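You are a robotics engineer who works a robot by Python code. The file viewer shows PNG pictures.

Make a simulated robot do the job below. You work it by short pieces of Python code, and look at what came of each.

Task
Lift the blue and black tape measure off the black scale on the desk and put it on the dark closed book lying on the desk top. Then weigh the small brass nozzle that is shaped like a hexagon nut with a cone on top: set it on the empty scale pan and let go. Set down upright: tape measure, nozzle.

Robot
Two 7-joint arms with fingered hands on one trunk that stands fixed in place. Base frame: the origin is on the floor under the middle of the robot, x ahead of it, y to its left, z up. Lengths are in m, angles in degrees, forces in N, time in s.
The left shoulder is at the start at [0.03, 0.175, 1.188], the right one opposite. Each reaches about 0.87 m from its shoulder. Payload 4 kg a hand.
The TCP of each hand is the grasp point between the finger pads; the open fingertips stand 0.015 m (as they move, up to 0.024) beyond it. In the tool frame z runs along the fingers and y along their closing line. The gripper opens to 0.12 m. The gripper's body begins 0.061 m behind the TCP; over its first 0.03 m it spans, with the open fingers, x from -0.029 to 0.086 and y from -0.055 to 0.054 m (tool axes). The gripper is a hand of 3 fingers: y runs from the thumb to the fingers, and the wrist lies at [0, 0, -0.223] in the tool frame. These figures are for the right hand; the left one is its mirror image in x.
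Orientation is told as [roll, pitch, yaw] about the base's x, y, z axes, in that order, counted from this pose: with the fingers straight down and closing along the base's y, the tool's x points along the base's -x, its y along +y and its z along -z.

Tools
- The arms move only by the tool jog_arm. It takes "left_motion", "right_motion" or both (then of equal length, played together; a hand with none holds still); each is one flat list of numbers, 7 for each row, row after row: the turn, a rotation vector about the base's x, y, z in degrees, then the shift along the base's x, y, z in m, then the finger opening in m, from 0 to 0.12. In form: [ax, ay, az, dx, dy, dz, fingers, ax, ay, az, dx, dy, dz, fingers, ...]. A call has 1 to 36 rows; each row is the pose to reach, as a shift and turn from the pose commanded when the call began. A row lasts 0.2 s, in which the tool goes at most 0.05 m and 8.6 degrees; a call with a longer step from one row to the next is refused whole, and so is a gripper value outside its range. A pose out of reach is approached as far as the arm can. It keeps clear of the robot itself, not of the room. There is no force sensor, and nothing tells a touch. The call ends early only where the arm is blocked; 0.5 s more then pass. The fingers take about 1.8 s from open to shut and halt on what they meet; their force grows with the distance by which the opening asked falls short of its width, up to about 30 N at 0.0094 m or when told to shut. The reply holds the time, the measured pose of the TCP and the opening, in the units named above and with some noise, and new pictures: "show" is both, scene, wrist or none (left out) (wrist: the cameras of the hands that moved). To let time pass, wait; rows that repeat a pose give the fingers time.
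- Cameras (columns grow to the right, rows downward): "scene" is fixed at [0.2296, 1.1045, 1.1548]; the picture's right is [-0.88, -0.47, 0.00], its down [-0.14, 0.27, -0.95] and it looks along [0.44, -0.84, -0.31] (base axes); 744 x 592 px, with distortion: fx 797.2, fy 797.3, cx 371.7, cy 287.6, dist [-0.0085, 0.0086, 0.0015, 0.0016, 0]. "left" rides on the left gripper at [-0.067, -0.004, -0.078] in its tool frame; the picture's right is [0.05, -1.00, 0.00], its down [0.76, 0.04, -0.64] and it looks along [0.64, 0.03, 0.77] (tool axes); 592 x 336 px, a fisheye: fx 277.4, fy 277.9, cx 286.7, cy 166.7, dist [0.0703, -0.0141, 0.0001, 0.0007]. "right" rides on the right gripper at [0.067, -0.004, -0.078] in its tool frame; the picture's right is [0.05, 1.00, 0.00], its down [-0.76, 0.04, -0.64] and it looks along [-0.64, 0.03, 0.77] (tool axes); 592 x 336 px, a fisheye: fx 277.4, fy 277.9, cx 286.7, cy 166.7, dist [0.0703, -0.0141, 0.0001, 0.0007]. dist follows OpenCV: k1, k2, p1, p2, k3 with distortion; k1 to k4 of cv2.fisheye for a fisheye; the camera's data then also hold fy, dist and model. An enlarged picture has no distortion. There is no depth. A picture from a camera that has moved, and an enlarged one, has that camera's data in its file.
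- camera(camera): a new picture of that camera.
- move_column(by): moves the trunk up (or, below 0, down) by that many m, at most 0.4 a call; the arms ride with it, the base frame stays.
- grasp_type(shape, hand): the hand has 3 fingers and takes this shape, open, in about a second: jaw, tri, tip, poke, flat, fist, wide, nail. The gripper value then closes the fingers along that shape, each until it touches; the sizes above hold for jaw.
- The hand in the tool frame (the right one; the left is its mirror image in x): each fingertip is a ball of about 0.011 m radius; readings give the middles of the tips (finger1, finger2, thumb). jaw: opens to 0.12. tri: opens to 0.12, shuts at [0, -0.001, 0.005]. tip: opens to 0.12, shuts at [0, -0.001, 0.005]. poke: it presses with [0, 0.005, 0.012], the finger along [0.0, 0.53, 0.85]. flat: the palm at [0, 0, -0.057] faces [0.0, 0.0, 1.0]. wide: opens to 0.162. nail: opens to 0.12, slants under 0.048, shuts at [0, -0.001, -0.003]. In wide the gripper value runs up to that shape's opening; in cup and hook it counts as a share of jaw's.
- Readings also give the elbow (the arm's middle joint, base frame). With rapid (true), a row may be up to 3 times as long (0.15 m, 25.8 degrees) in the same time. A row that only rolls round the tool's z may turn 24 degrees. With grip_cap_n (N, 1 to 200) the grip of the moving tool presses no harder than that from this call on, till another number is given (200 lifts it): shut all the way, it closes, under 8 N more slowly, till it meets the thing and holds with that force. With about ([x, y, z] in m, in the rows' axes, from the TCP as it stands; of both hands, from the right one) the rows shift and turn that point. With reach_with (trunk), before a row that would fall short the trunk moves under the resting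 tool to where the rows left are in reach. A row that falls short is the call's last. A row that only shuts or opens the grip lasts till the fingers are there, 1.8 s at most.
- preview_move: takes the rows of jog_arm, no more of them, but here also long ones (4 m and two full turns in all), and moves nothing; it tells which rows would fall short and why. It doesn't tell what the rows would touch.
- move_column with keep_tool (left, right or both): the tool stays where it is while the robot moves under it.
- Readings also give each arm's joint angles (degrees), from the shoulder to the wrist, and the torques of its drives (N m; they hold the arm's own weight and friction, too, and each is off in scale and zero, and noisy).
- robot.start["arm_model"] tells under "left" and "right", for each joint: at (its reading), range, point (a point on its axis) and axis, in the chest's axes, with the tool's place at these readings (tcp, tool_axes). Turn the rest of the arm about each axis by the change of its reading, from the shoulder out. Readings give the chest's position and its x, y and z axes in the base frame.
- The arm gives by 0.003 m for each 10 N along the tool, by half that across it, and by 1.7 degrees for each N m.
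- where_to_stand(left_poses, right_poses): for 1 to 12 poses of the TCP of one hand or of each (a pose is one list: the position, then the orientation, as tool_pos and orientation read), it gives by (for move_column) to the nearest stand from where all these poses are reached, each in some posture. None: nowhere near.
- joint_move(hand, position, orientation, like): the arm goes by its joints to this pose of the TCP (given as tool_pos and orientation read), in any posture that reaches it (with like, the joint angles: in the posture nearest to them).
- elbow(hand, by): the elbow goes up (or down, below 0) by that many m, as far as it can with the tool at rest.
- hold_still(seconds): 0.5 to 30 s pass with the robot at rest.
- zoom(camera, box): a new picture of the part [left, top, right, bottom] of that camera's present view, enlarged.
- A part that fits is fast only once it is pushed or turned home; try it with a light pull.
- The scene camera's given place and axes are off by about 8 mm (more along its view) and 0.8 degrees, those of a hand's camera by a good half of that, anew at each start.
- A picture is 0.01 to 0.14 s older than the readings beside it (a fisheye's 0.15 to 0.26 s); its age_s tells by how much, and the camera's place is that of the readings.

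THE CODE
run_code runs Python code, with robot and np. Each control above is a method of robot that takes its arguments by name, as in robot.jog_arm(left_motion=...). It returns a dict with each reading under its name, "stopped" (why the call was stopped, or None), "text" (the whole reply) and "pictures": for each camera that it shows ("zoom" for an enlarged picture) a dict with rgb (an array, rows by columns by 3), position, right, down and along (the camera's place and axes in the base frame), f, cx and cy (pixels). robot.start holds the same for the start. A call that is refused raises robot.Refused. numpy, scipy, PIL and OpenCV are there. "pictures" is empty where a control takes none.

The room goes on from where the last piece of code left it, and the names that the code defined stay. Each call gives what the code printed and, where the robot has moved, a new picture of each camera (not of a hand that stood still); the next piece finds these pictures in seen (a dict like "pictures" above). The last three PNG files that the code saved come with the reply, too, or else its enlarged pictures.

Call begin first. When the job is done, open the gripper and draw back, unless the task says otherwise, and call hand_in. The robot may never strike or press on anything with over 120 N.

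Request:
begin()

```text
The code runs in /workdir/runs/start0.
clock: 0.0
left_tool_pos: [0.2686, 0.3918, 1.0379]
left_orientation: [0.0, 0.0, -0.1]
left_finger_gap: 0.12
left_shape: jaw
left_fingertips: [[-0.0146, 0.071, 0.0048], [0.015, 0.0711, 0.0051], [0.0007, -0.0725, 0.0035]]
left_joint angles: [13.0, 3.2, -24.5, 131.2, -25.1, 36.1, 71.8]
left_joint torques: [-2.01, -7.29, 1.72, -3.74, -0.07, -0.02, -0.05]
left_elbow: [0.0767, 0.3115, 1.4909]
right_tool_pos: [0.4416, 0.068, 1.0916]
right_orientation: [-0.1, 0.0, 0.0]
right_finger_gap: 0.1199
right_shape: jaw
right_fingertips: [[0.0148, 0.07, 0.0046], [-0.0149, 0.0696, 0.0048], [0.0005, -0.0721, 0.0031]]
right_joint angles: [-32.8, 41.8, 0.9, 92.5, -20.3, 58.7, -43.9]
right_joint torques: [-3.91, -13.34, 3.06, -5.66, 0.0, 0.05, 0.04]
right_elbow: [0.2399, -0.1236, 1.4431]
trunk travel left (down, up): [-0.25, 0.29]
chest position: [0.0005, 0.0007, 1.1884]
chest axes: [[1.0, 0.0, -0.0003], [0.0, 1.0, -0.0001], [0.0003, 0.0001, 1.0]]
at 0 s; pictures: scene, right, left
```

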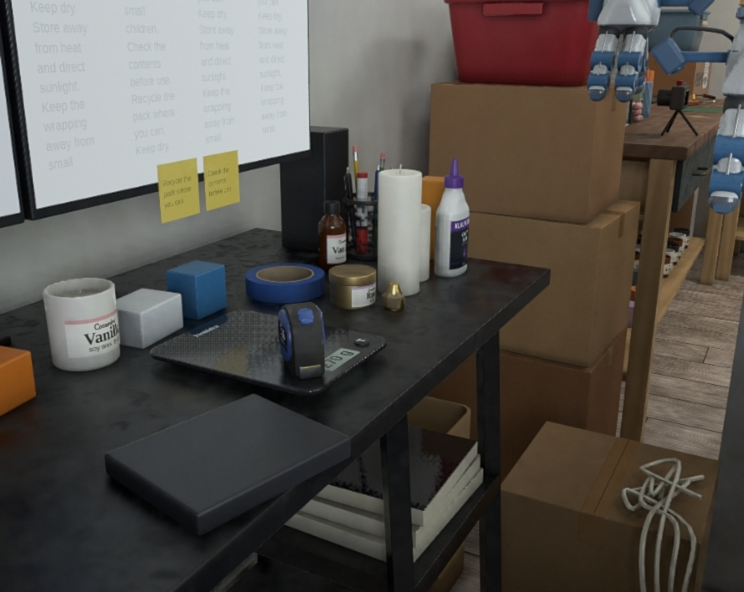

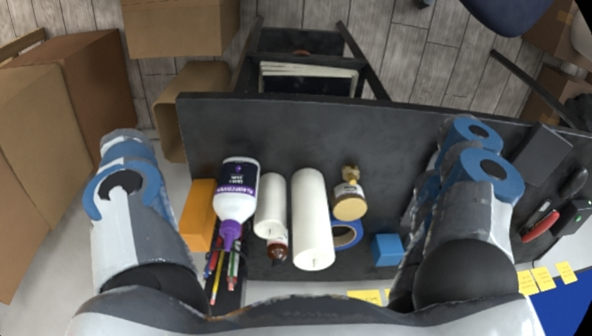

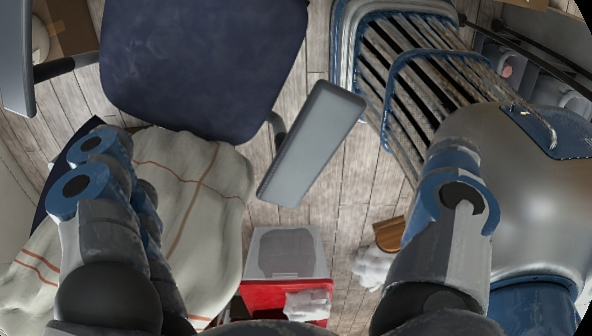

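```python
import json
print(robot.start.keys())
print(robot.start['text'])
print(robot.start['arm_model'])
for k,v in robot.start['pictures'].items():
    print(k,{a:b for a,b in v.items() if a!='rgb'})
from PIL import Image
z=robot.zoom(camera='scene',box=[240,270,420,410]); Image.fromarray(z['pictures']['zoom']['rgb']).save('z1.png')
print({a:b for a,b in z['pictures']['zoom'].items() if a!='rgb'}, z['pictures']['zoom']['rgb'].shape)
z=robot.zoom(camera='scene',box=[330,240,450,336]); Image.fromarray(z['pictures']['zoom']['rgb']).save('z2.png')
z=robot.zoom(camera='right',box=[290,140,410,260]); Image.fromarray(z['pictures']['zoom']['rgb']).save('z3.png')
```

```text
dict_keys(['stopped', 'text', 'clock', 'left_tool_pos', 'left_orientation', 'left_finger_gap', 'left_shape', 'left_fingertips', 'left_joint angles', 'left_joint torques', 'left_elbow', 'right_tool_pos', 'right_orientation', 'right_finger_gap', 'right_shape', 'right_fingertips', 'right_joint angles', 'right_joint torques', 'right_elbow', 'trunk travel left (down, up)', 'chest position', 'chest axes', 'pictures', 'arm_model'])
clock: 0.0
left_tool_pos: [0.2686, 0.3918, 1.0379]
left_orientation: [0.0, 0.0, -0.1]
left_finger_gap: 0.12
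left_shape: jaw
left_fingertips: [[-0.0146, 0.071, 0.0048], [0.015, 0.0711, 0.0051], [0.0007, -0.0725, 0.0035]]
left_joint angles: [13.0, 3.2, -24.5, 131.2, -25.1, 36.1, 71.8]
left_joint torques: [-2.01, -7.29, 1.72, -3.74, -0.07, -0.02, -0.05]
left_elbow: [0.0767, 0.3115, 1.4909]
right_tool_pos: [0.4416, 0.068, 1.0916]
right_orientation: [-0.1, 0.0, 0.0]
right_finger_gap: 0.1199
right_shape: jaw
right_fingertips: [[0.0148, 0.07, 0.0046], [-0.0149, 0.0696, 0.0048], [0.0005, -0.0721, 0.0031]]
right_joint angles: [-32.8, 41.8, 0.9, 92.5, -20.3, 58.7, -43.9]
right_joint torques: [-3.91, -13.34, 3.06, -5.66, 0.0, 0.05, 0.04]
right_elbow: [0.2399, -0.1236, 1.4431]
trunk travel left (down, up): [-0.25, 0.29]
chest position: [0.0005, 0.0007, 1.1884]
chest axes: [[1.0, 0.0, -0.0003], [0.0, 1.0, -0.0001], [0.0003, 0.0001, 1.0]]
{'left': {'at': [13.03, 3.19, -24.53, 131.17, -25.1, 36.13, 71.75], 'range': [[-129.0, 129.0], [-84.0, 118.0], [-147.0, 147.0], [2.0, 147.0], [-164.0, 164.0], [-115.0, 115.0], [-172.0, 172.0]], 'point': [[0.0297, 0.1201, -0.1501], [0.0296, 0.1749, 0.0002], [0.035, 0.2103, 0.0934], [0.0761, 0.3128, 0.3017], [0.1514, 0.3537, 0.2416], [0.2684, 0.3922, 0.0729], [0.2685, 0.3922, 0.0029]], 'axis': [[-0.0003, 0.3428, 0.9394], [-0.2254, 0.9152, -0.3341], [-0.054, -0.3541, -0.9337], [-0.6089, 0.7528, -0.2503], [-0.5602, -0.1847, 0.8075], [-0.3131, 0.9497, 0.0], [-0.0003, -0.0001, 1.0]], 'slides': [False, False, False, False, False, False, False], 'tcp': [0.2685, 0.3922, -0.1497], 'tool_axes': [[-1.0, 0.0001, -0.0003], [0.0001, 1.0, 0.0001], [0.0003, 0.0001, -1.0]]}, 'right': {'at': [-32.78, 41.82, 0.91, 92.54, -20.27, 58.7, -43.89], 'range': [[-129.0, 129.0], [-84.0, 118.0], [-147.0, 147.0], [2.0, 147.0], [-164.0, 164.0], [-115.0, 115.0], [-172.0, 172.0]], 'point':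 [[0.0297, -0.1202, -0.1501], [0.0296, -0.1751, 0.0002], [0.0856, -0.1667, 0.0825], [0.2384, -0.1249, 0.257], [0.3178, -0.0604, 0.2349], [0.4415, 0.0682, 0.1264], [0.4416, 0.0683, 0.0564]], 'axis': [[0.0003, 0.343, -0.9394], [-0.5416, 0.7897, 0.2882], [0.5603, 0.0836, 0.8241], [-0.5514, 0.78, 0.2959], [0.5926, 0.6159, -0.5192], [-0.7207, 0.6933, -0.0002], [0.0003, 0.0001, -1.0]], 'slides': [False, False, False, False, False, False, False], 'tcp': [0.4416, 0.0683, -0.0962], 'tool_axes': [[-1.0, -0.0001, -0.0003], [-0.0001, 1.0, 0.0001], [0.0003, 0.0001, -1.0]]}}
scene {'position': array([0.2296, 1.1045, 1.1548]), 'right': array([-0.8844, -0.4668,  0.    ]), 'down': array([-0.1433,  0.2715, -0.9517]), 'along': array([ 0.4443, -0.8417, -0.307 ]), 'f': 797.2, 'cx': 371.7, 'cy': 287.6, 'fy': 797.3, 'dist': array([-0.0085,  0.0086,  0.0015,  0.0016,  0.    ]), 'model': 'radial', 'age_s': 0.09}
right {'position': array([0.3748, 0.0652, 1.1703]), 'right': array([-5.370e-02,  9.985e-01,  1.000e-04]), 'down': array([0.7642, 0.0411, 0.6437]), 'along': array([ 0.6427,  0.0346, -0.7652]), 'f': 277.4, 'cx': 286.7, 'cy': 166.7, 'fy': 277.9, 'dist': array([ 0.0703, -0.0141,  0.0001,  0.0007]), 'model': 'fisheye', 'age_s': 0.202}
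left {'position': array([0.3367, 0.389 , 1.1157]), 'right': array([-5.330e-02, -9.985e-01,  2.000e-04]), 'down': array([-0.7646,  0.0409,  0.6433]), 'along': array([-0.6424,  0.0342, -0.7656]), 'f': 277.4, 'cx': 286.7, 'cy': 166.7, 'fy': 277.9, 'dist': array([ 0.0703, -0.0141,  0.0001,  0.0007]), 'model': 'fisheye', 'age_s': 0.203}
{'position': array([0.2296, 1.1045, 1.1548]), 'right': array([-0.8844, -0.4668,  0.    ]), 'down': array([-0.1433,  0.2715, -0.9517]), 'along': array([ 0.4443, -0.8417, -0.307 ]), 'f': 3292.6, 'cx': 544.4, 'cy': 78.5, 'age_s': 0.09} (590, 744, 3)
at 0 s; pictures: z1.png, z2.png, z3.png
```

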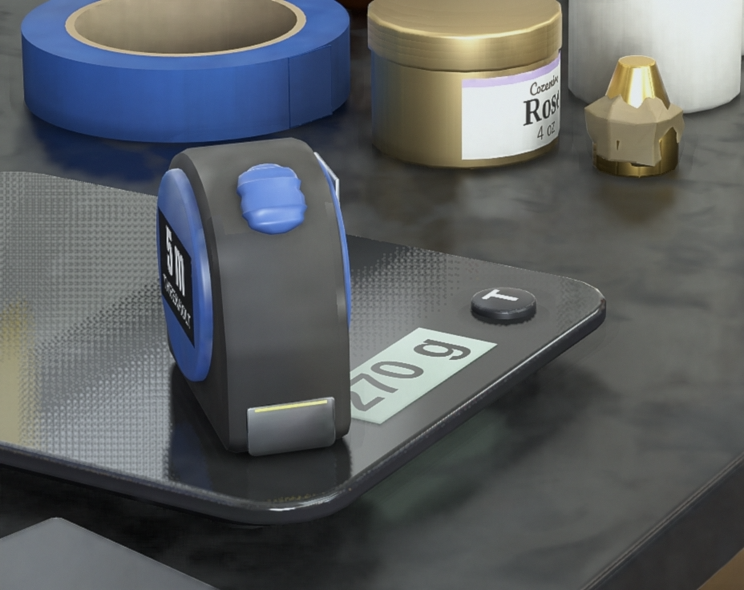

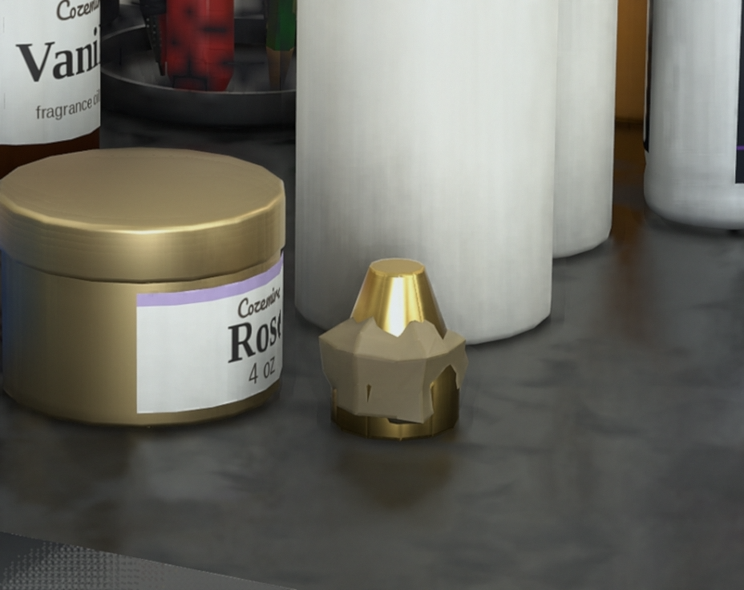

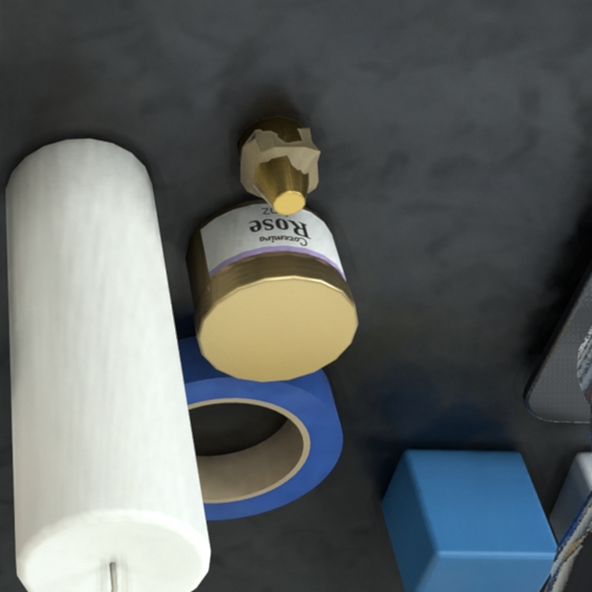

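```python
import cv2
from scipy.spatial.transform import Rotation as Rot
np.set_printoptions(precision=4,suppress=True)
def ray(cam,u,v):
    f=cam['f']; fy=cam.get('fy',f)
    K=np.array([[f,0,cam['cx']],[0,fy,cam['cy']],[0,0,1.]])
    p=np.array([[[u,v]]],float)
    m=cam.get('model',None)
    if m=='fisheye': q=cv2.fisheye.undistortPoints(p,K,np.array(cam['dist']))[0,0]
    elif m=='radial': q=cv2.undistortPoints(p,K,np.array(cam['dist']))[0,0]
    else: q=np.array([(u-cam['cx'])/f,(v-cam['cy'])/fy])
    d=q[0]*np.array(cam['right'])+q[1]*np.array(cam['down'])+np.array(cam['along'])
    return np.array(cam['position']),d/np.linalg.norm(d)
def proj(cam,P):
    P=np.atleast_2d(P)-cam['position']
    X=np.stack([P@cam['right'],P@cam['down'],P@cam['along']],1)
    f=cam['f']; fy=cam.get('fy',f)
    K=np.array([[f,0,cam['cx']],[0,fy,cam['cy']],[0,0,1.]])
    m=cam.get('model',None)
    if m=='fisheye': return cv2.fisheye.projectPoints(X[None],np.zeros(3),np.zeros(3),K,np.array(cam['dist']))[0][0]
    if m=='radial': return cv2.projectPoints(X,np.zeros(3),np.zeros(3),K,np.array(cam['dist']))[0][:,0]
    return np.stack([f*X[:,0]/X[:,2]+cam['cx'],fy*X[:,1]/X[:,2]+cam['cy']],1)
def onz(cam,u,v,z):
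    o,d=ray(cam,u,v); return o+d*(z-o[2])/d[2]
def tri(*rays):
    A=np.zeros((3,3));b=np.zeros(3)
    for o,d in rays:
        M=np.eye(3)-np.outer(d,d);A+=M;b+=M@o
    P=np.linalg.solve(A,b)
    return P,[float(np.linalg.norm(np.cross(P-o,d))) for o,d in rays]
def zoom(c,box,name=None):
    z=robot.zoom(camera=c,box=box)['pictures']['zoom']
    if name: Image.fromarray(z['rgb']).save(name)
    return z
S0=robot.start['pictures']['scene'];R0=robot.start['pictures']['right']
zs=zoom('scene',[330,240,450,336]); zr=zoom('right',[290,140,410,260])
print('nozzle top',tri(ray(zs,397,267),ray(zr,289,203)))
print('tin top',tri(ray(zs,140,190),ray(zr,277,330)))
print('desk corner',tri(ray(S0,550,269),ray(R0,177,97)))
print('candle wick',tri(ray(S0,401,170),ray(R0,313,258)))
```

```text
nozzle top (array([0.6799, 0.1926, 0.8355]), [0.003623505829600567, 0.003623505829600404])
tin top (array([0.7394, 0.1986, 0.8456]), [0.00260452707407061, 0.0026045270740705064])
desk corner (array([ 0.5498, -0.091 ,  0.7999]), [0.006826126775759885, 0.00682612677575995])
candle wick (array([0.7036, 0.1188, 0.9712]), [0.0012553658054897511, 0.0012553658054898086])
at 0 s; pictures: 005_zoom.png, 006_zoom.png
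```

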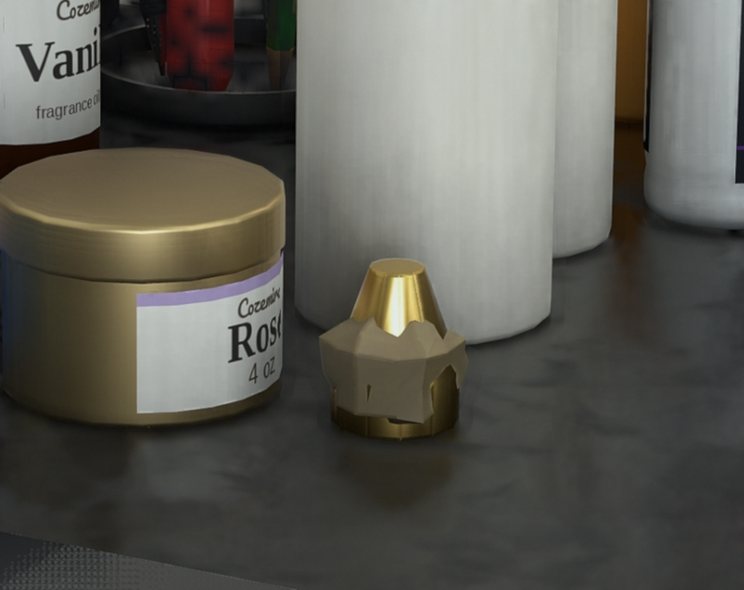

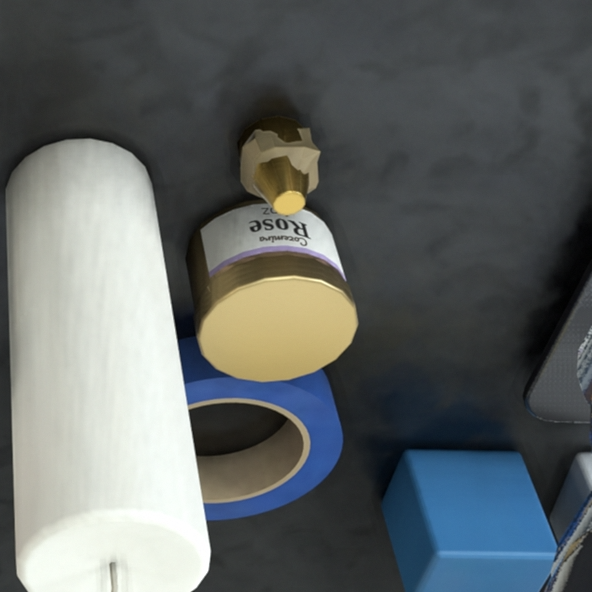

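```python
for n,(u,v,z) in dict(book1=(253,394,.825),book2=(351,437,.825),book3=(197,513,.825),book4=(105,454,.825),bookb=(198,535,.80),bookb4=(106,474,.80),
  sc1=(150,352,.815),sc2=(240,309,.815),sc3=(390,341,.815),sc4=(313,395,.815),tape_fl=(296,379,.815),tape_fr=(325,377,.815),tape_bl=(282,360,.815),
  edge1=(550,269,.8),edge2=(175,590,.8),candle=(85,358,.8),T=(362,343,.82),mon1=(35,215,1.0)).items():
    print(n,onz(S0,u,v,z))
print(robot.where_to_stand(left_poses=[[0.66,0.43,0.86,0,0,0],[0.62,0.62,0.86,0,0,0],[0.68,0.19,0.82,0,0,0]])['text'])
print(robot.where_to_stand(right_poses=[[0.66,0.43,0.86,0,0,0],[0.68,0.19,0.82,0,0,0]])['text'])
Image.fromarray(R0['rgb']).resize((1480,840),Image.LANCZOS).save('r0.png')
```

```text
book1 [0.6528 0.5453 0.825 ]
book2 [0.529  0.5753 0.825 ]
book3 [0.5719 0.7252 0.825 ]
book4 [0.6932 0.6946 0.825 ]
bookb [0.5788 0.7184 0.8   ]
bookb4 [0.7027 0.6876 0.8   ]
sc1 [0.8308 0.4939 0.815 ]
sc2 [0.8291 0.3307 0.815 ]
sc3 [0.6095 0.3398 0.815 ]
sc4 [0.6123 0.5027 0.815 ]
tape_fl [0.6476 0.4787 0.815 ]
tape_fr [0.6239 0.4606 0.815 ]
tape_bl [0.6881 0.4442 0.815 ]
edge1 [ 0.5411 -0.0823  0.8   ]
edge2 [0.5529 0.7735 0.8   ]
candle [0.9106 0.5152 0.8   ]
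T [0.629  0.3713 0.82  ]
mon1 [0.8157 0.6336 1.    ]
by: None
by: None
at 0 s; pictures: scene, r0.png
```

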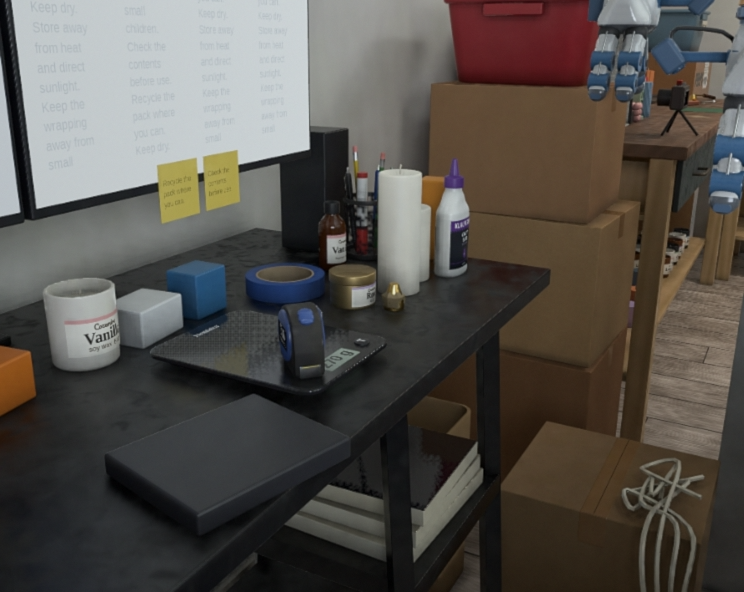

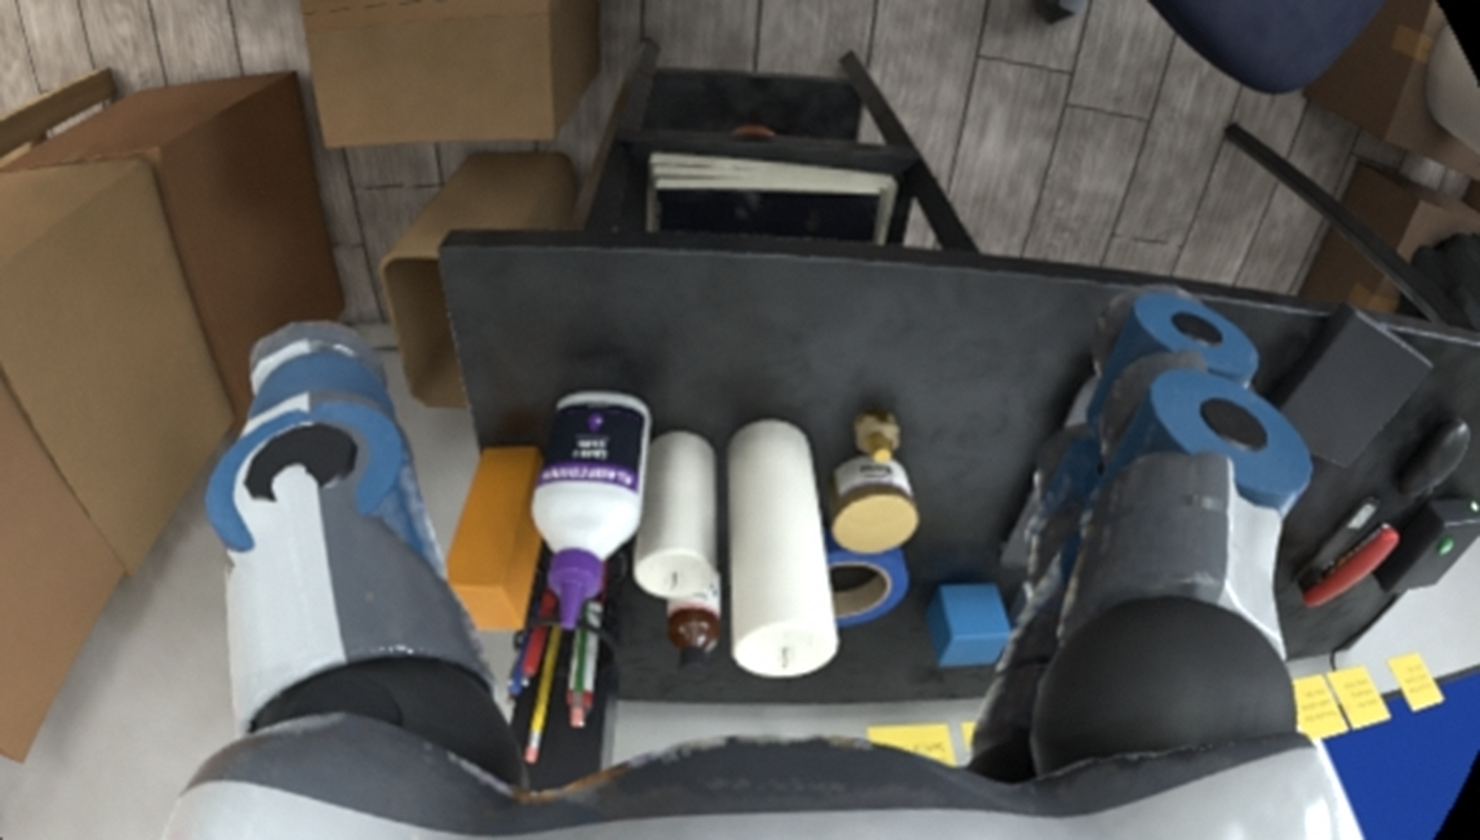

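```python
RREF=np.diag([-1.,1,-1])
def R_of(o): return Rot.from_euler('xyz',o,degrees=True).as_matrix()@RREF
def o_of(R): return Rot.from_matrix(R@RREF).as_euler('xyz',degrees=True)
state={'r':robot.start}
def upd(r):
    state['r']=r; return r
def pose(h='left'):
    r=state['r']; return np.array(r[h+'_tool_pos']),R_of(r[h+'_orientation'])
def rows_to(p1,R1,g,h='left',step=0.025,astep=5.0,nmin=1):
    p0,R0_=pose(h)
    rv=Rot.from_matrix(R1@R0_.T).as_rotvec(degrees=True); d=np.array(p1)-p0
    n=int(max(nmin,np.ceil(np.linalg.norm(d)/step),np.ceil(np.linalg.norm(rv)/astep)))
    rows=[]
    for i in range(1,n+1):
        s=i/n; rows+=list(rv*s)+list(d*s)+[g]
    return [float(x) for x in rows]
def brief(r,h='left'):
    print('stopped:',r['stopped'],'| t',r['clock'],'pos',r[h+'_tool_pos'],'ori',r[h+'_orientation'],'gap',r[h+'_finger_gap'])
    print('  q',r[h+'_joint angles'],'tq',r[h+'_joint torques'],'elbow',r[h+'_elbow'],'chest',r['chest position'])
def go(p1,o1,g,h='left',**kw):
    extra={k:kw.pop(k) for k in list(kw) if k in('grip_cap_n','show')}
    R1=R_of(o1) if np.ndim(o1)==1 else o1
    r=robot.jog_arm(**{h+'_motion':rows_to(p1,R1,g,h,**kw)},**extra); upd(r); brief(r,h); return r
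def prev(p1,o1,g,h='left',**kw):
    R1=R_of(o1) if np.ndim(o1)==1 else o1
    print(robot.preview_move(**{h+'_motion':rows_to(p1,R1,g,h,**kw)})['text'])
prev([0.58,0.42,1.03],[0,-35,25],0.12)
for p in ([0.657,0.44,0.86,0,-20,30],[0.657,0.44,0.86,0,-30,38],[0.612,0.635,0.87,0,-30,38],[0.612,0.635,0.87,0,-35,38],[0.612,0.635,0.87,0,-40,38],[0.68,0.19,0.82,0,-40,0],[0.72,0.417,0.835,0,-40,20]):
    print(p,robot.where_to_stand(left_poses=[p])['text'])
```

```text
every row is in reach
left fingertips at the last pose, as now bent (base frame): [[0.564, 0.491, 1.035], [0.542, 0.481, 1.018], [0.612, 0.356, 1.028]]
[0.657, 0.44, 0.86, 0, -20, 30] by: -0.1
[0.657, 0.44, 0.86, 0, -30, 38] by: -0.1
[0.612, 0.635, 0.87, 0, -30, 38] by: None
[0.612, 0.635, 0.87, 0, -35, 38] by: None
[0.612, 0.635, 0.87, 0, -40, 38] by: -0.1
[0.68, 0.19, 0.82, 0, -40, 0] by: -0.1
[0.72, 0.417, 0.835, 0, -40, 20] by: -0.2
at 0 s; pictures: scene
```

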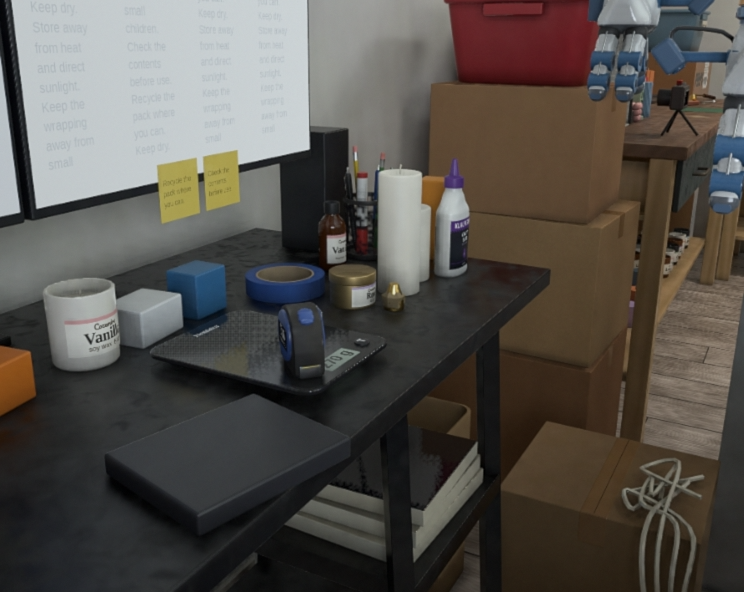

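```python
r=go([0.58,0.42,1.03],[0,-35,25],0.12)
L1=robot.camera(camera='left')['pictures']['left']
Image.fromarray(L1['rgb']).resize((1480,840),Image.LANCZOS).save('l1.png')
print({a:b for a,b in L1.items() if a!='rgb'})
```

```text
stopped: None | t 3.1 pos [0.5817, 0.4213, 1.0307] ori [-0.3, -34.8, 25.3] gap 0.12
  q [-0.4, 36.0, -30.2, 97.4, -11.3, 7.4, 101.9] tq [-5.04, -14.39, -0.04, -4.81, -0.13, -0.79, -0.09] elbow [0.2507, 0.2794, 1.4198] chest [0.0005, 0.0009, 1.1884]
{'position': array([0.5938, 0.4227, 1.1351]), 'right': array([ 0.3836, -0.9231, -0.0256]), 'down': array([-0.9187, -0.3844,  0.0913]), 'along': array([-0.0942, -0.0115, -0.9955]), 'f': 277.4, 'cx': 286.7, 'cy': 166.7, 'fy': 277.9, 'dist': array([ 0.0703, -0.0141,  0.0001,  0.0007]), 'model': 'fisheye', 'age_s': 0.205}
at 3 s; pictures: scene, left, l1.png
```

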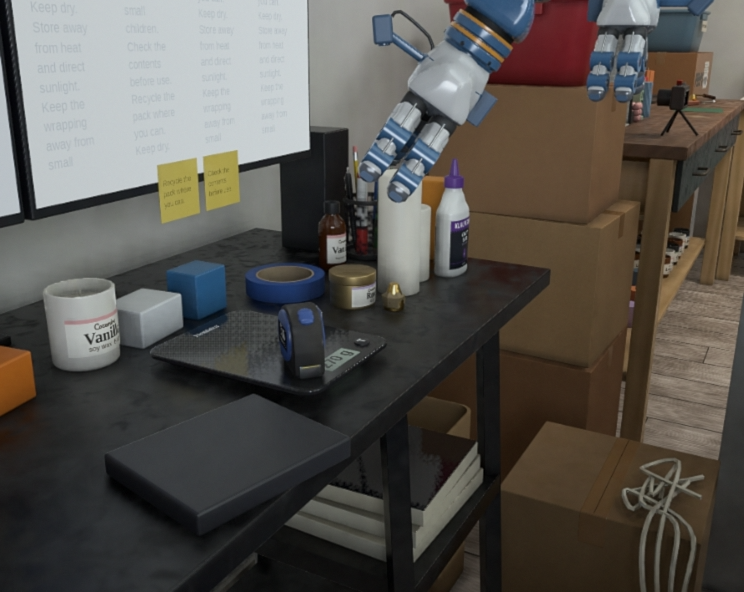

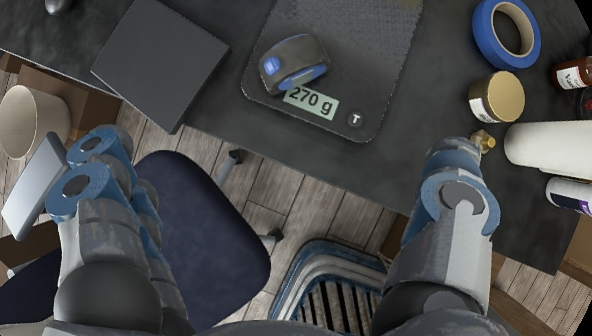

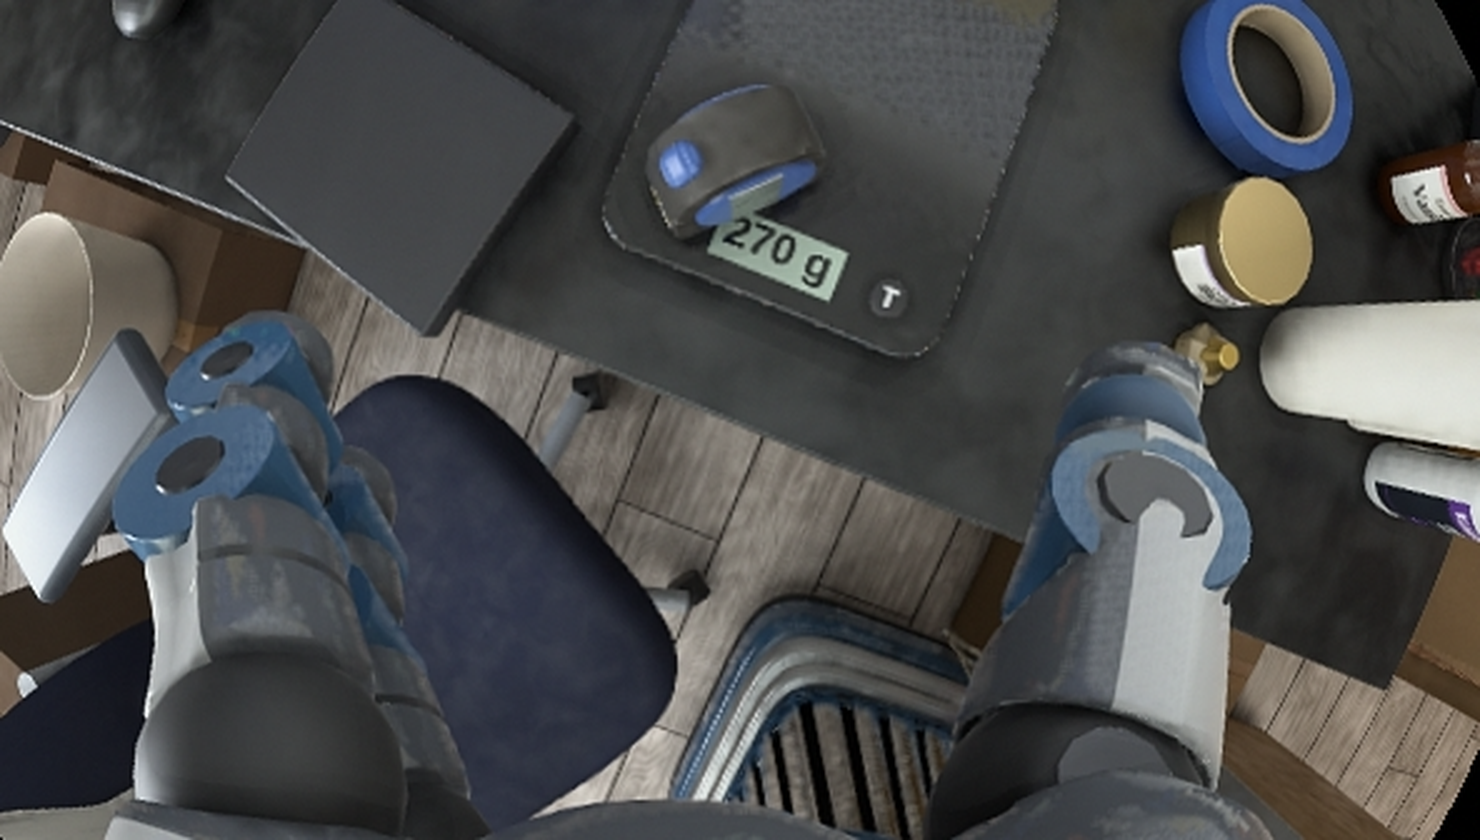

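```python
za=zoom('left',[230,10,390,150],'za.png')
zb1=zoom('left',[80,0,240,140])
zs1=zoom('scene',[240,270,420,410])
r=go([0.655,0.44,0.98],[0,-40,35],0.12)
robot.hold_still(seconds=0.5)
L2=robot.camera(camera='left')['pictures']['left']
print(proj(L2,[0.657,0.44,0.85]))
c=proj(L2,[0.657,0.44,0.85])[0]
zb=zoom('left',[int(c[0]-75),int(c[1]-75),int(c[0]+75),int(c[1]+75)],'zb.png')
Image.fromarray(L2['rgb']).resize((1480,840),Image.LANCZOS).save('l2.png')
```

```text
stopped: None | t 4.5 pos [0.6546, 0.4379, 0.9787] ori [0.4, -40.1, 34.8] gap 0.12
  q [-3.4, 56.2, -39.9, 79.2, -2.1, 6.5, 113.0] tq [-6.17, -17.11, -1.87, -5.04, -0.14, -0.84, -0.07] elbow [0.323, 0.2386, 1.3391] chest [0.0001, 0.0006, 1.1885]
[[291.0268 163.8405]]
at 5 s; pictures: scene, left, za.png, zb.png, l2.png
```

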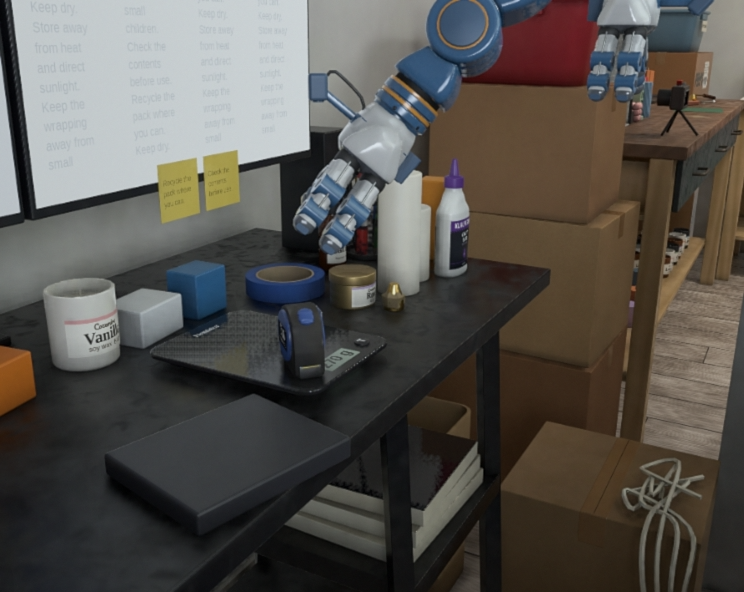

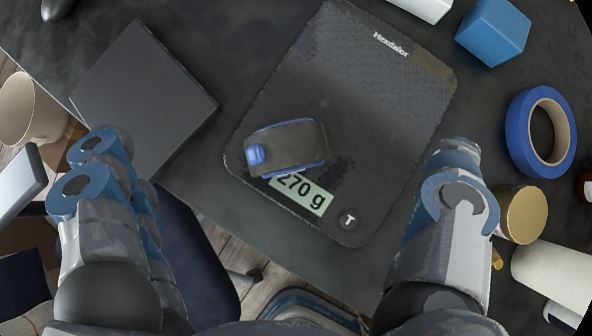

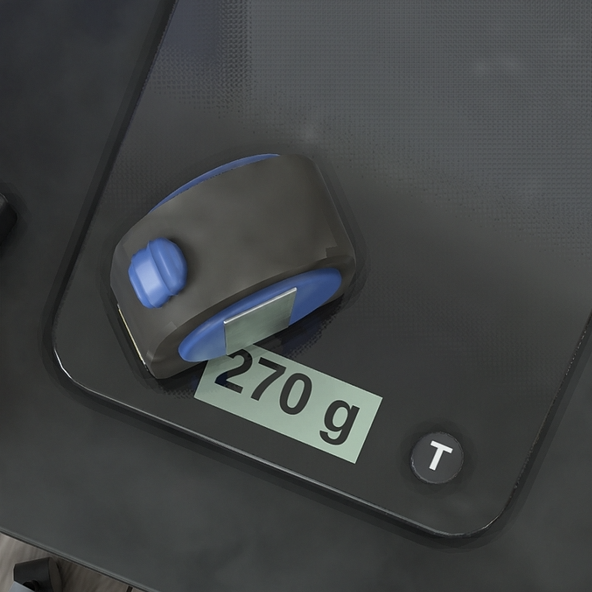

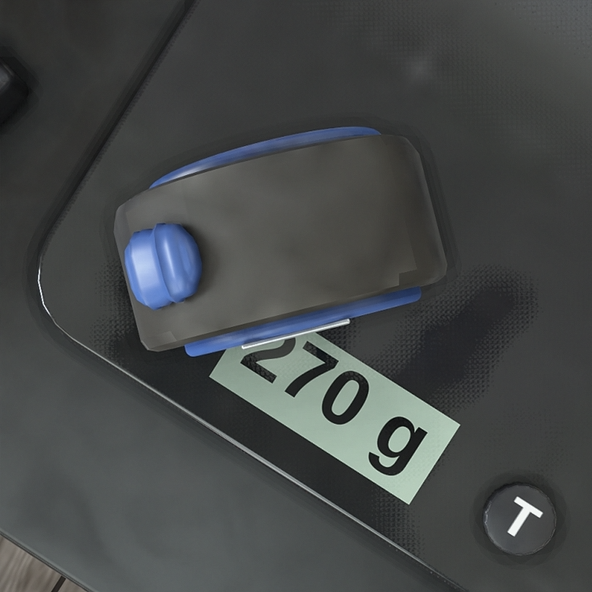

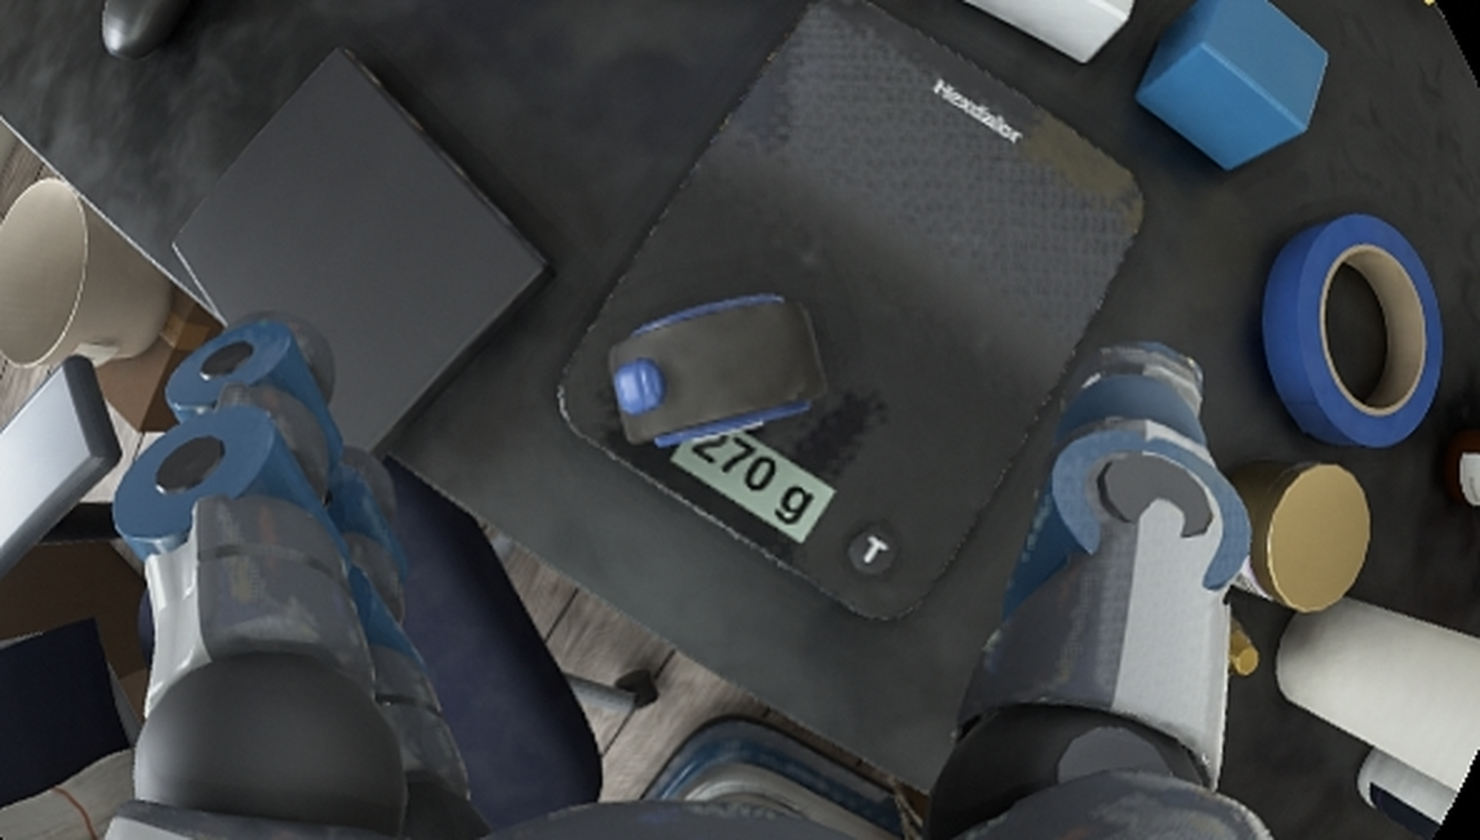

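```python
print('T', tri(ray(za,437,457),ray(zb,522,518)), tri(ray(za,437,457),ray(zb,522,518),ray(zs1,503,298)))
print('disp a', tri(ray(za,382,397),ray(zb,460,425)), tri(ray(za,382,397),ray(zb,460,425),ray(zs1,420,328)))
print('disp b', tri(ray(za,356,463),ray(zb,409,504)), tri(ray(za,356,463),ray(zb,409,504),ray(zs1,497,344)))
print('disp c', tri(ray(za,195,397),ray(zb,209,376)), tri(ray(za,195,397),ray(zb,209,376),ray(zs1,381,423)))
print('clip1', tri(ray(za,224,321),ray(zb,242,347)))
print('clip2', tri(ray(za,296,289),ray(zb,349,321)))
print('button', tri(ray(za,157,272),ray(zb,163,265)),tri(ray(za,157,272),ray(zb,163,265),ray(zs1,272,195)))
def q(x,y): return (x+.5)/2.5-.5,(y+.5)/2.5-.5
print('book1',tri(ray(L1,*q(572,115)),ray(L2,*q(547,267))),tri(ray(L1,*q(572,115)),ray(L2,*q(547,267)),ray(S0,253,394)))
print('book3',tri(ray(L1,*q(227,178)),ray(L2,*q(173,245))),tri(ray(L1,*q(227,178)),ray(L2,*q(173,245)),ray(S0,197,513)))
print('book2',tri(ray(L1,*q(425,335)),ray(S0,351,437)))
print('book4',tri(ray(L2,*q(338,47)),ray(S0,105,454)))
print('nozzle',tri(ray(L1,*q(1228,356)),ray(zr,289,203)),tri(ray(L1,*q(1228,356)),ray(L2,*q(1246,660)),ray(zr,289,203),ray(zs,397,267)))
for n,(u,v) in dict(fl=(116,207),fr=(143,350),br=(447,278),bl=(413,140)).items():
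    print(n,onz(zb,u,v,0.85))
print('tape top (scene)', [onz(zs1,245,145,z) for z in (0.88,0.885,0.89)])
```

```text
T (array([0.6424, 0.3691, 0.8354]), [0.0007373808843863358, 0.0007373808843861779]) (array([0.6405, 0.3638, 0.8181]), [0.005303787838366266, 0.0010619548536690523, 0.0061787737732473995])
disp a (array([0.6529, 0.3932, 0.8369]), [0.0008589669123812679, 0.0008589669123814692]) (array([0.652 , 0.3892, 0.8166]), [0.005396319089220649, 0.0007616708187922192, 0.005890071483885094])
disp b (array([0.6308, 0.3924, 0.8336]), [0.0006341766396114195, 0.0006341766396114174]) (array([0.6283, 0.3887, 0.8159]), [0.0051268126159573525, 0.0006792469003339529, 0.005739222114051457])
disp c (array([0.6305, 0.449 , 0.8321]), [0.001085195999139153, 0.0010851959991393877]) (array([0.6282, 0.4488, 0.8168]), [0.004642450844483605, 0.0007059766070046274, 0.005164039043157541])
clip1 (array([0.6446, 0.4439, 0.8901]), [0.0014070136654272872, 0.0014070136654273132])
clip2 (array([0.6591, 0.4298, 0.8909]), [0.001199004175864505, 0.0011990041758643596])
button (array([0.6495, 0.4646, 0.8898]), [0.0017638652763029851, 0.0017638652763031408]) (array([0.6482, 0.465 , 0.8803]), [0.004392677537824508, 0.0012917717987388426, 0.004821828800355503])
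book1 (array([0.6657, 0.5292, 0.8328]), [0.002783995765096538, 0.002783995765096575]) (array([0.666 , 0.5334, 0.8184]), [0.0048119066345545716, 0.0017876445857363873, 0.0036472471362547507])
book3 (array([0.581 , 0.7118, 0.8203]), [0.001759360052408794, 0.0017593600524086733]) (array([0.5805, 0.7155, 0.8166]), [0.0017415583927691998, 0.0019048982314870291, 0.00019942543503180372])
book2 (array([0.5415, 0.5633, 0.8165]), [0.005022825599813961, 0.005022825599814181])
book4 (array([0.7028, 0.6854, 0.8174]), [0.0007022623515764856, 0.0007022623515764213])
nozzle (array([0.6913, 0.1954, 0.8309]), [0.0017061589239267543, 0.0017061589239269475]) (array([0.6861, 0.1937, 0.833 ]), [0.0063523859581515905, 0.0014723296931393583, 0.0012210984391350956, 0.008535029411517259])
fl [0.6531 0.4846 0.85  ]
fr [0.6296 0.4624 0.85  ]
br [0.6791 0.4144 0.85  ]
bl [0.7006 0.437  0.85  ]
tape top (scene) [array([0.6692, 0.4358, 0.88  ]), array([0.6612, 0.448 , 0.885 ]), array([0.6532, 0.4602, 0.89  ])]
at 5 s; pictures: none, as the robot has not moved
```

```python
def grip(g,h='left',n=1,**kw):
    r=robot.jog_arm(**{h+'_motion':[0,0,0,0,0,0,g]*n},**kw); upd(r)
    print('gap',r[h+'_finger_gap'],'tips',r[h+'_fingertips'],'stopped',r['stopped']); return r
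ims=[]
for sh in ('tri','tip','jaw'):
    r=upd(robot.grasp_type(shape=sh,hand='left')); print(sh,r['left_fingertips'])
    for g in (0.09,0.068,0.026):
        grip(g)
        if g!=0.09:
            a=robot.camera(camera='left')['pictures']['left']['rgb']
            b=zoom('scene',[270,110,450,260])['rgb']
            ims.append(np.hstack([a,cv2.resize(b,(403,336))]))
Image.fromarray(np.vstack([np.hstack(ims[i:i+2]) for i in (0,2,4)])).save('shapes.png')
grip(0.12)
```

```text
tri [[-0.0146, 0.071, 0.0048], [0.015, 0.0711, 0.0051], [0.0007, -0.0725, 0.0035]]
gap 0.0899 tips [[-0.0148, 0.0548, 0.0063], [0.0151, 0.0546, 0.0047], [-0.0001, -0.0561, 0.0038]] stopped None
gap 0.0636 tips [[-0.015, 0.0428, 0.0052], [0.015, 0.0426, 0.0061], [-0.0001, -0.0425, 0.0039]] stopped None
gap 0.027 tips [[-0.0154, 0.0221, 0.0047], [0.0147, 0.0224, 0.0034], [-0.0002, -0.023, 0.0017]] stopped None
tip [[-0.0143, 0.0684, 0.0061], [0.0149, 0.068, 0.0063], [-0.0002, -0.0698, 0.0038]]
gap 0.0879 tips [[-0.0156, 0.0552, 0.0056], [0.016, 0.0548, 0.0045], [0.0008, -0.0563, 0.0028]] stopped None
gap 0.0643 tips [[-0.0153, 0.0435, 0.0049], [0.015, 0.0434, 0.0041], [0.0, -0.0437, 0.0041]] stopped None
gap 0.0275 tips [[-0.0151, 0.0231, 0.0041], [0.015, 0.0235, 0.0039], [-0.0001, -0.0241, 0.003]] stopped None
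jaw [[-0.0148, 0.0683, 0.0052], [0.0148, 0.0677, 0.0049], [0.0002, -0.0684, 0.0044]]
gap 0.09 tips [[-0.0154, 0.054, 0.0048], [0.0152, 0.0541, 0.0053], [0.0001, -0.0564, 0.0039]] stopped None
gap 0.067 tips [[-0.0143, 0.0437, 0.0057], [0.0153, 0.0441, 0.0051], [-0.0004, -0.0453, 0.003]] stopped None
gap 0.0256 tips [[-0.0153, 0.0222, 0.0038], [0.015, 0.0216, 0.0051], [-0.0002, -0.0224, 0.0016]] stopped None
gap 0.1191 tips [[-0.0147, 0.0719, 0.004], [0.0138, 0.0717, 0.0041], [-0.0003, -0.0722, 0.0027]] stopped None
at 23 s; pictures: scene, shapes.png
```

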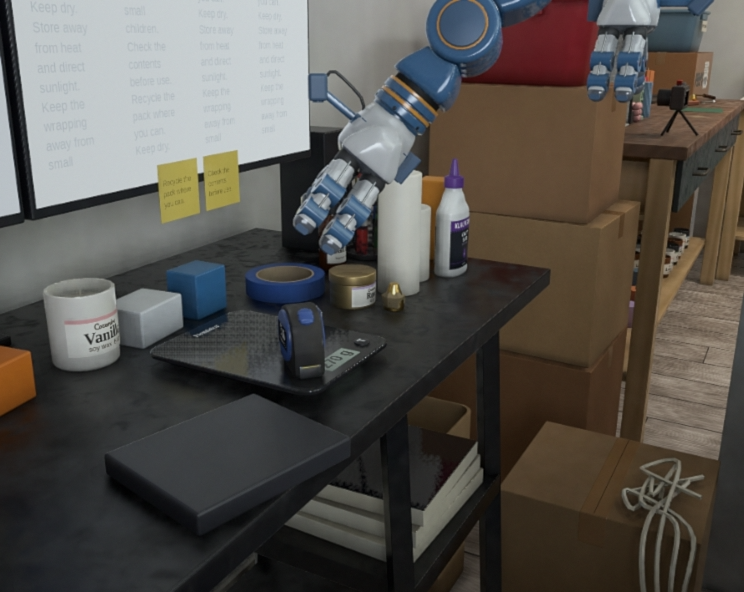

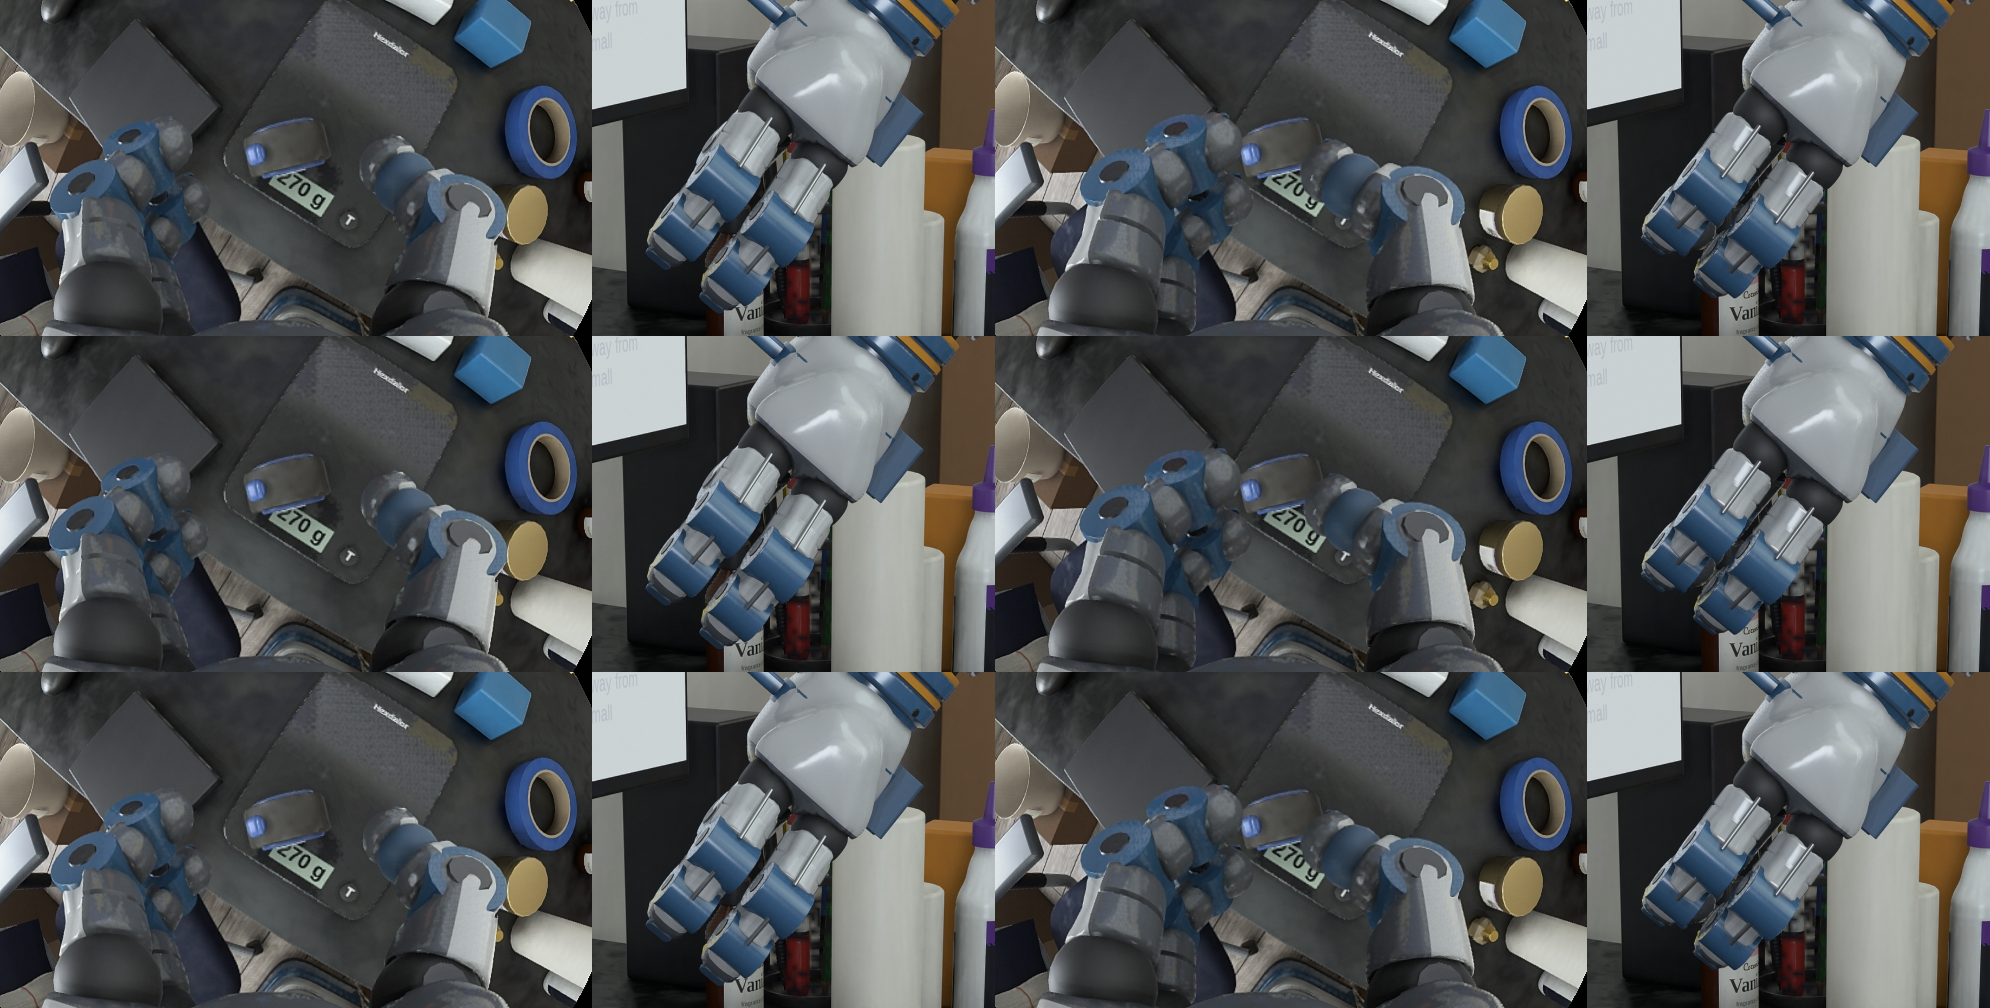

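```python
prev([0.36,-0.12,1.14],[0,0,0],0.12,h='right')
r=go([0.36,-0.12,1.14],[0,0,0],0.12,h='right')
r=upd(robot.move_column(by=-0.10,keep_tool='left')); brief(r); brief(r,'right')
views=[]
def zoom_at(c,P,half,name=None,cam=None):
    cam=cam or robot.camera(camera=c)['pictures'][c]
    u,v=proj(cam,P)[0]; H,W=cam['rgb'].shape[:2]
    u=min(max(u,half),W-half); v=min(max(v,half),H-half)
    return zoom(c,[int(u-half),int(v-half),int(u+half),int(v+half)],name)
def snap(P=[0.645,0.41,0.82],half=70):
    r=upd(robot.hold_still(seconds=0.6))
    full=robot.camera(camera='left')['pictures']['left']
    z=zoom_at('left',P,half,cam=full)
    views.append(dict(full=full,z=z,r=r)); return z
snap()
for p,o in [([0.64,0.40,0.96],[0,-40,-10]),([0.62,0.38,0.96],[0,-60,10]),([0.60,0.42,0.97],[0,-20,20]),([0.62,0.34,0.97],[0,-45,60]),([0.60,0.47,0.97],[-20,-45,20])]:
    prev(p,o,0.12)
```

```text
every row is in reach
right fingertips at the last pose, as now bent (base frame): [[0.345, -0.05, 1.136], [0.375, -0.05, 1.136], [0.36, -0.192, 1.137]]
stopped: None | t 25.4 pos [0.3609, -0.1177, 1.1388] ori [-0.1, 0.0, 0.0] gap 0.1199
  q [-21.0, 10.1, -2.4, 121.5, -22.2, 57.1, -57.7] tq [-2.71, -6.83, 2.96, -5.88, -0.08, 0.16, 0.07] elbow [0.1175, -0.2555, 1.5017] chest [0.0009, 0.0009, 1.1884]
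stopped: None | t 27.6 pos [0.6547, 0.4386, 0.9802] ori [0.3, -40.1, 34.7] gap 0.1184
  q [-7.7, 45.8, -40.5, 78.4, -7.8, 17.4, 114.1] tq [-5.39, -14.8, -1.16, -5.88, -0.18, -0.83, -0.07] elbow [0.2901, 0.2347, 1.2899] chest [-0.0008, 0.0006, 1.0882]
stopped: None | t 27.6 pos [0.36, -0.1187, 1.0402] ori [-0.1, 0.0, 0.0] gap 0.1199
  q [-21.6, 10.1, -2.9, 121.4, -22.1, 57.2, -57.8] tq [-2.35, -6.7, 2.86, -5.19, -0.04, -0.02, 0.04] elbow [0.1176, -0.253, 1.4003] chest [-0.0008, 0.0006, 1.0882]
every row is in reach
left fingertips at the last pose, as now bent (base frame): [[0.665, 0.467, 0.968], [0.643, 0.471, 0.948], [0.629, 0.33, 0.959]]
every row is in reach
left fingertips at the last pose, as now bent (base frame): [[0.618, 0.451, 0.972], [0.603, 0.448, 0.946], [0.634, 0.311, 0.96]]
every row is in reach
left fingertips at the last pose, as now bent (base frame): [[0.59, 0.491, 0.972], [0.564, 0.482, 0.962], [0.625, 0.354, 0.968]]
every row is in reach
left fingertips at the last pose, as now bent (base frame): [[0.566, 0.387, 0.979], [0.555, 0.369, 0.957], [0.682, 0.307, 0.969]]
every row is in reach
left fingertips at the last pose, as now bent (base frame): [[0.606, 0.541, 0.962], [0.586, 0.534, 0.941], [0.608, 0.401, 0.986]]
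at 28 s; pictures: scene, right, 061_zoom.png
```

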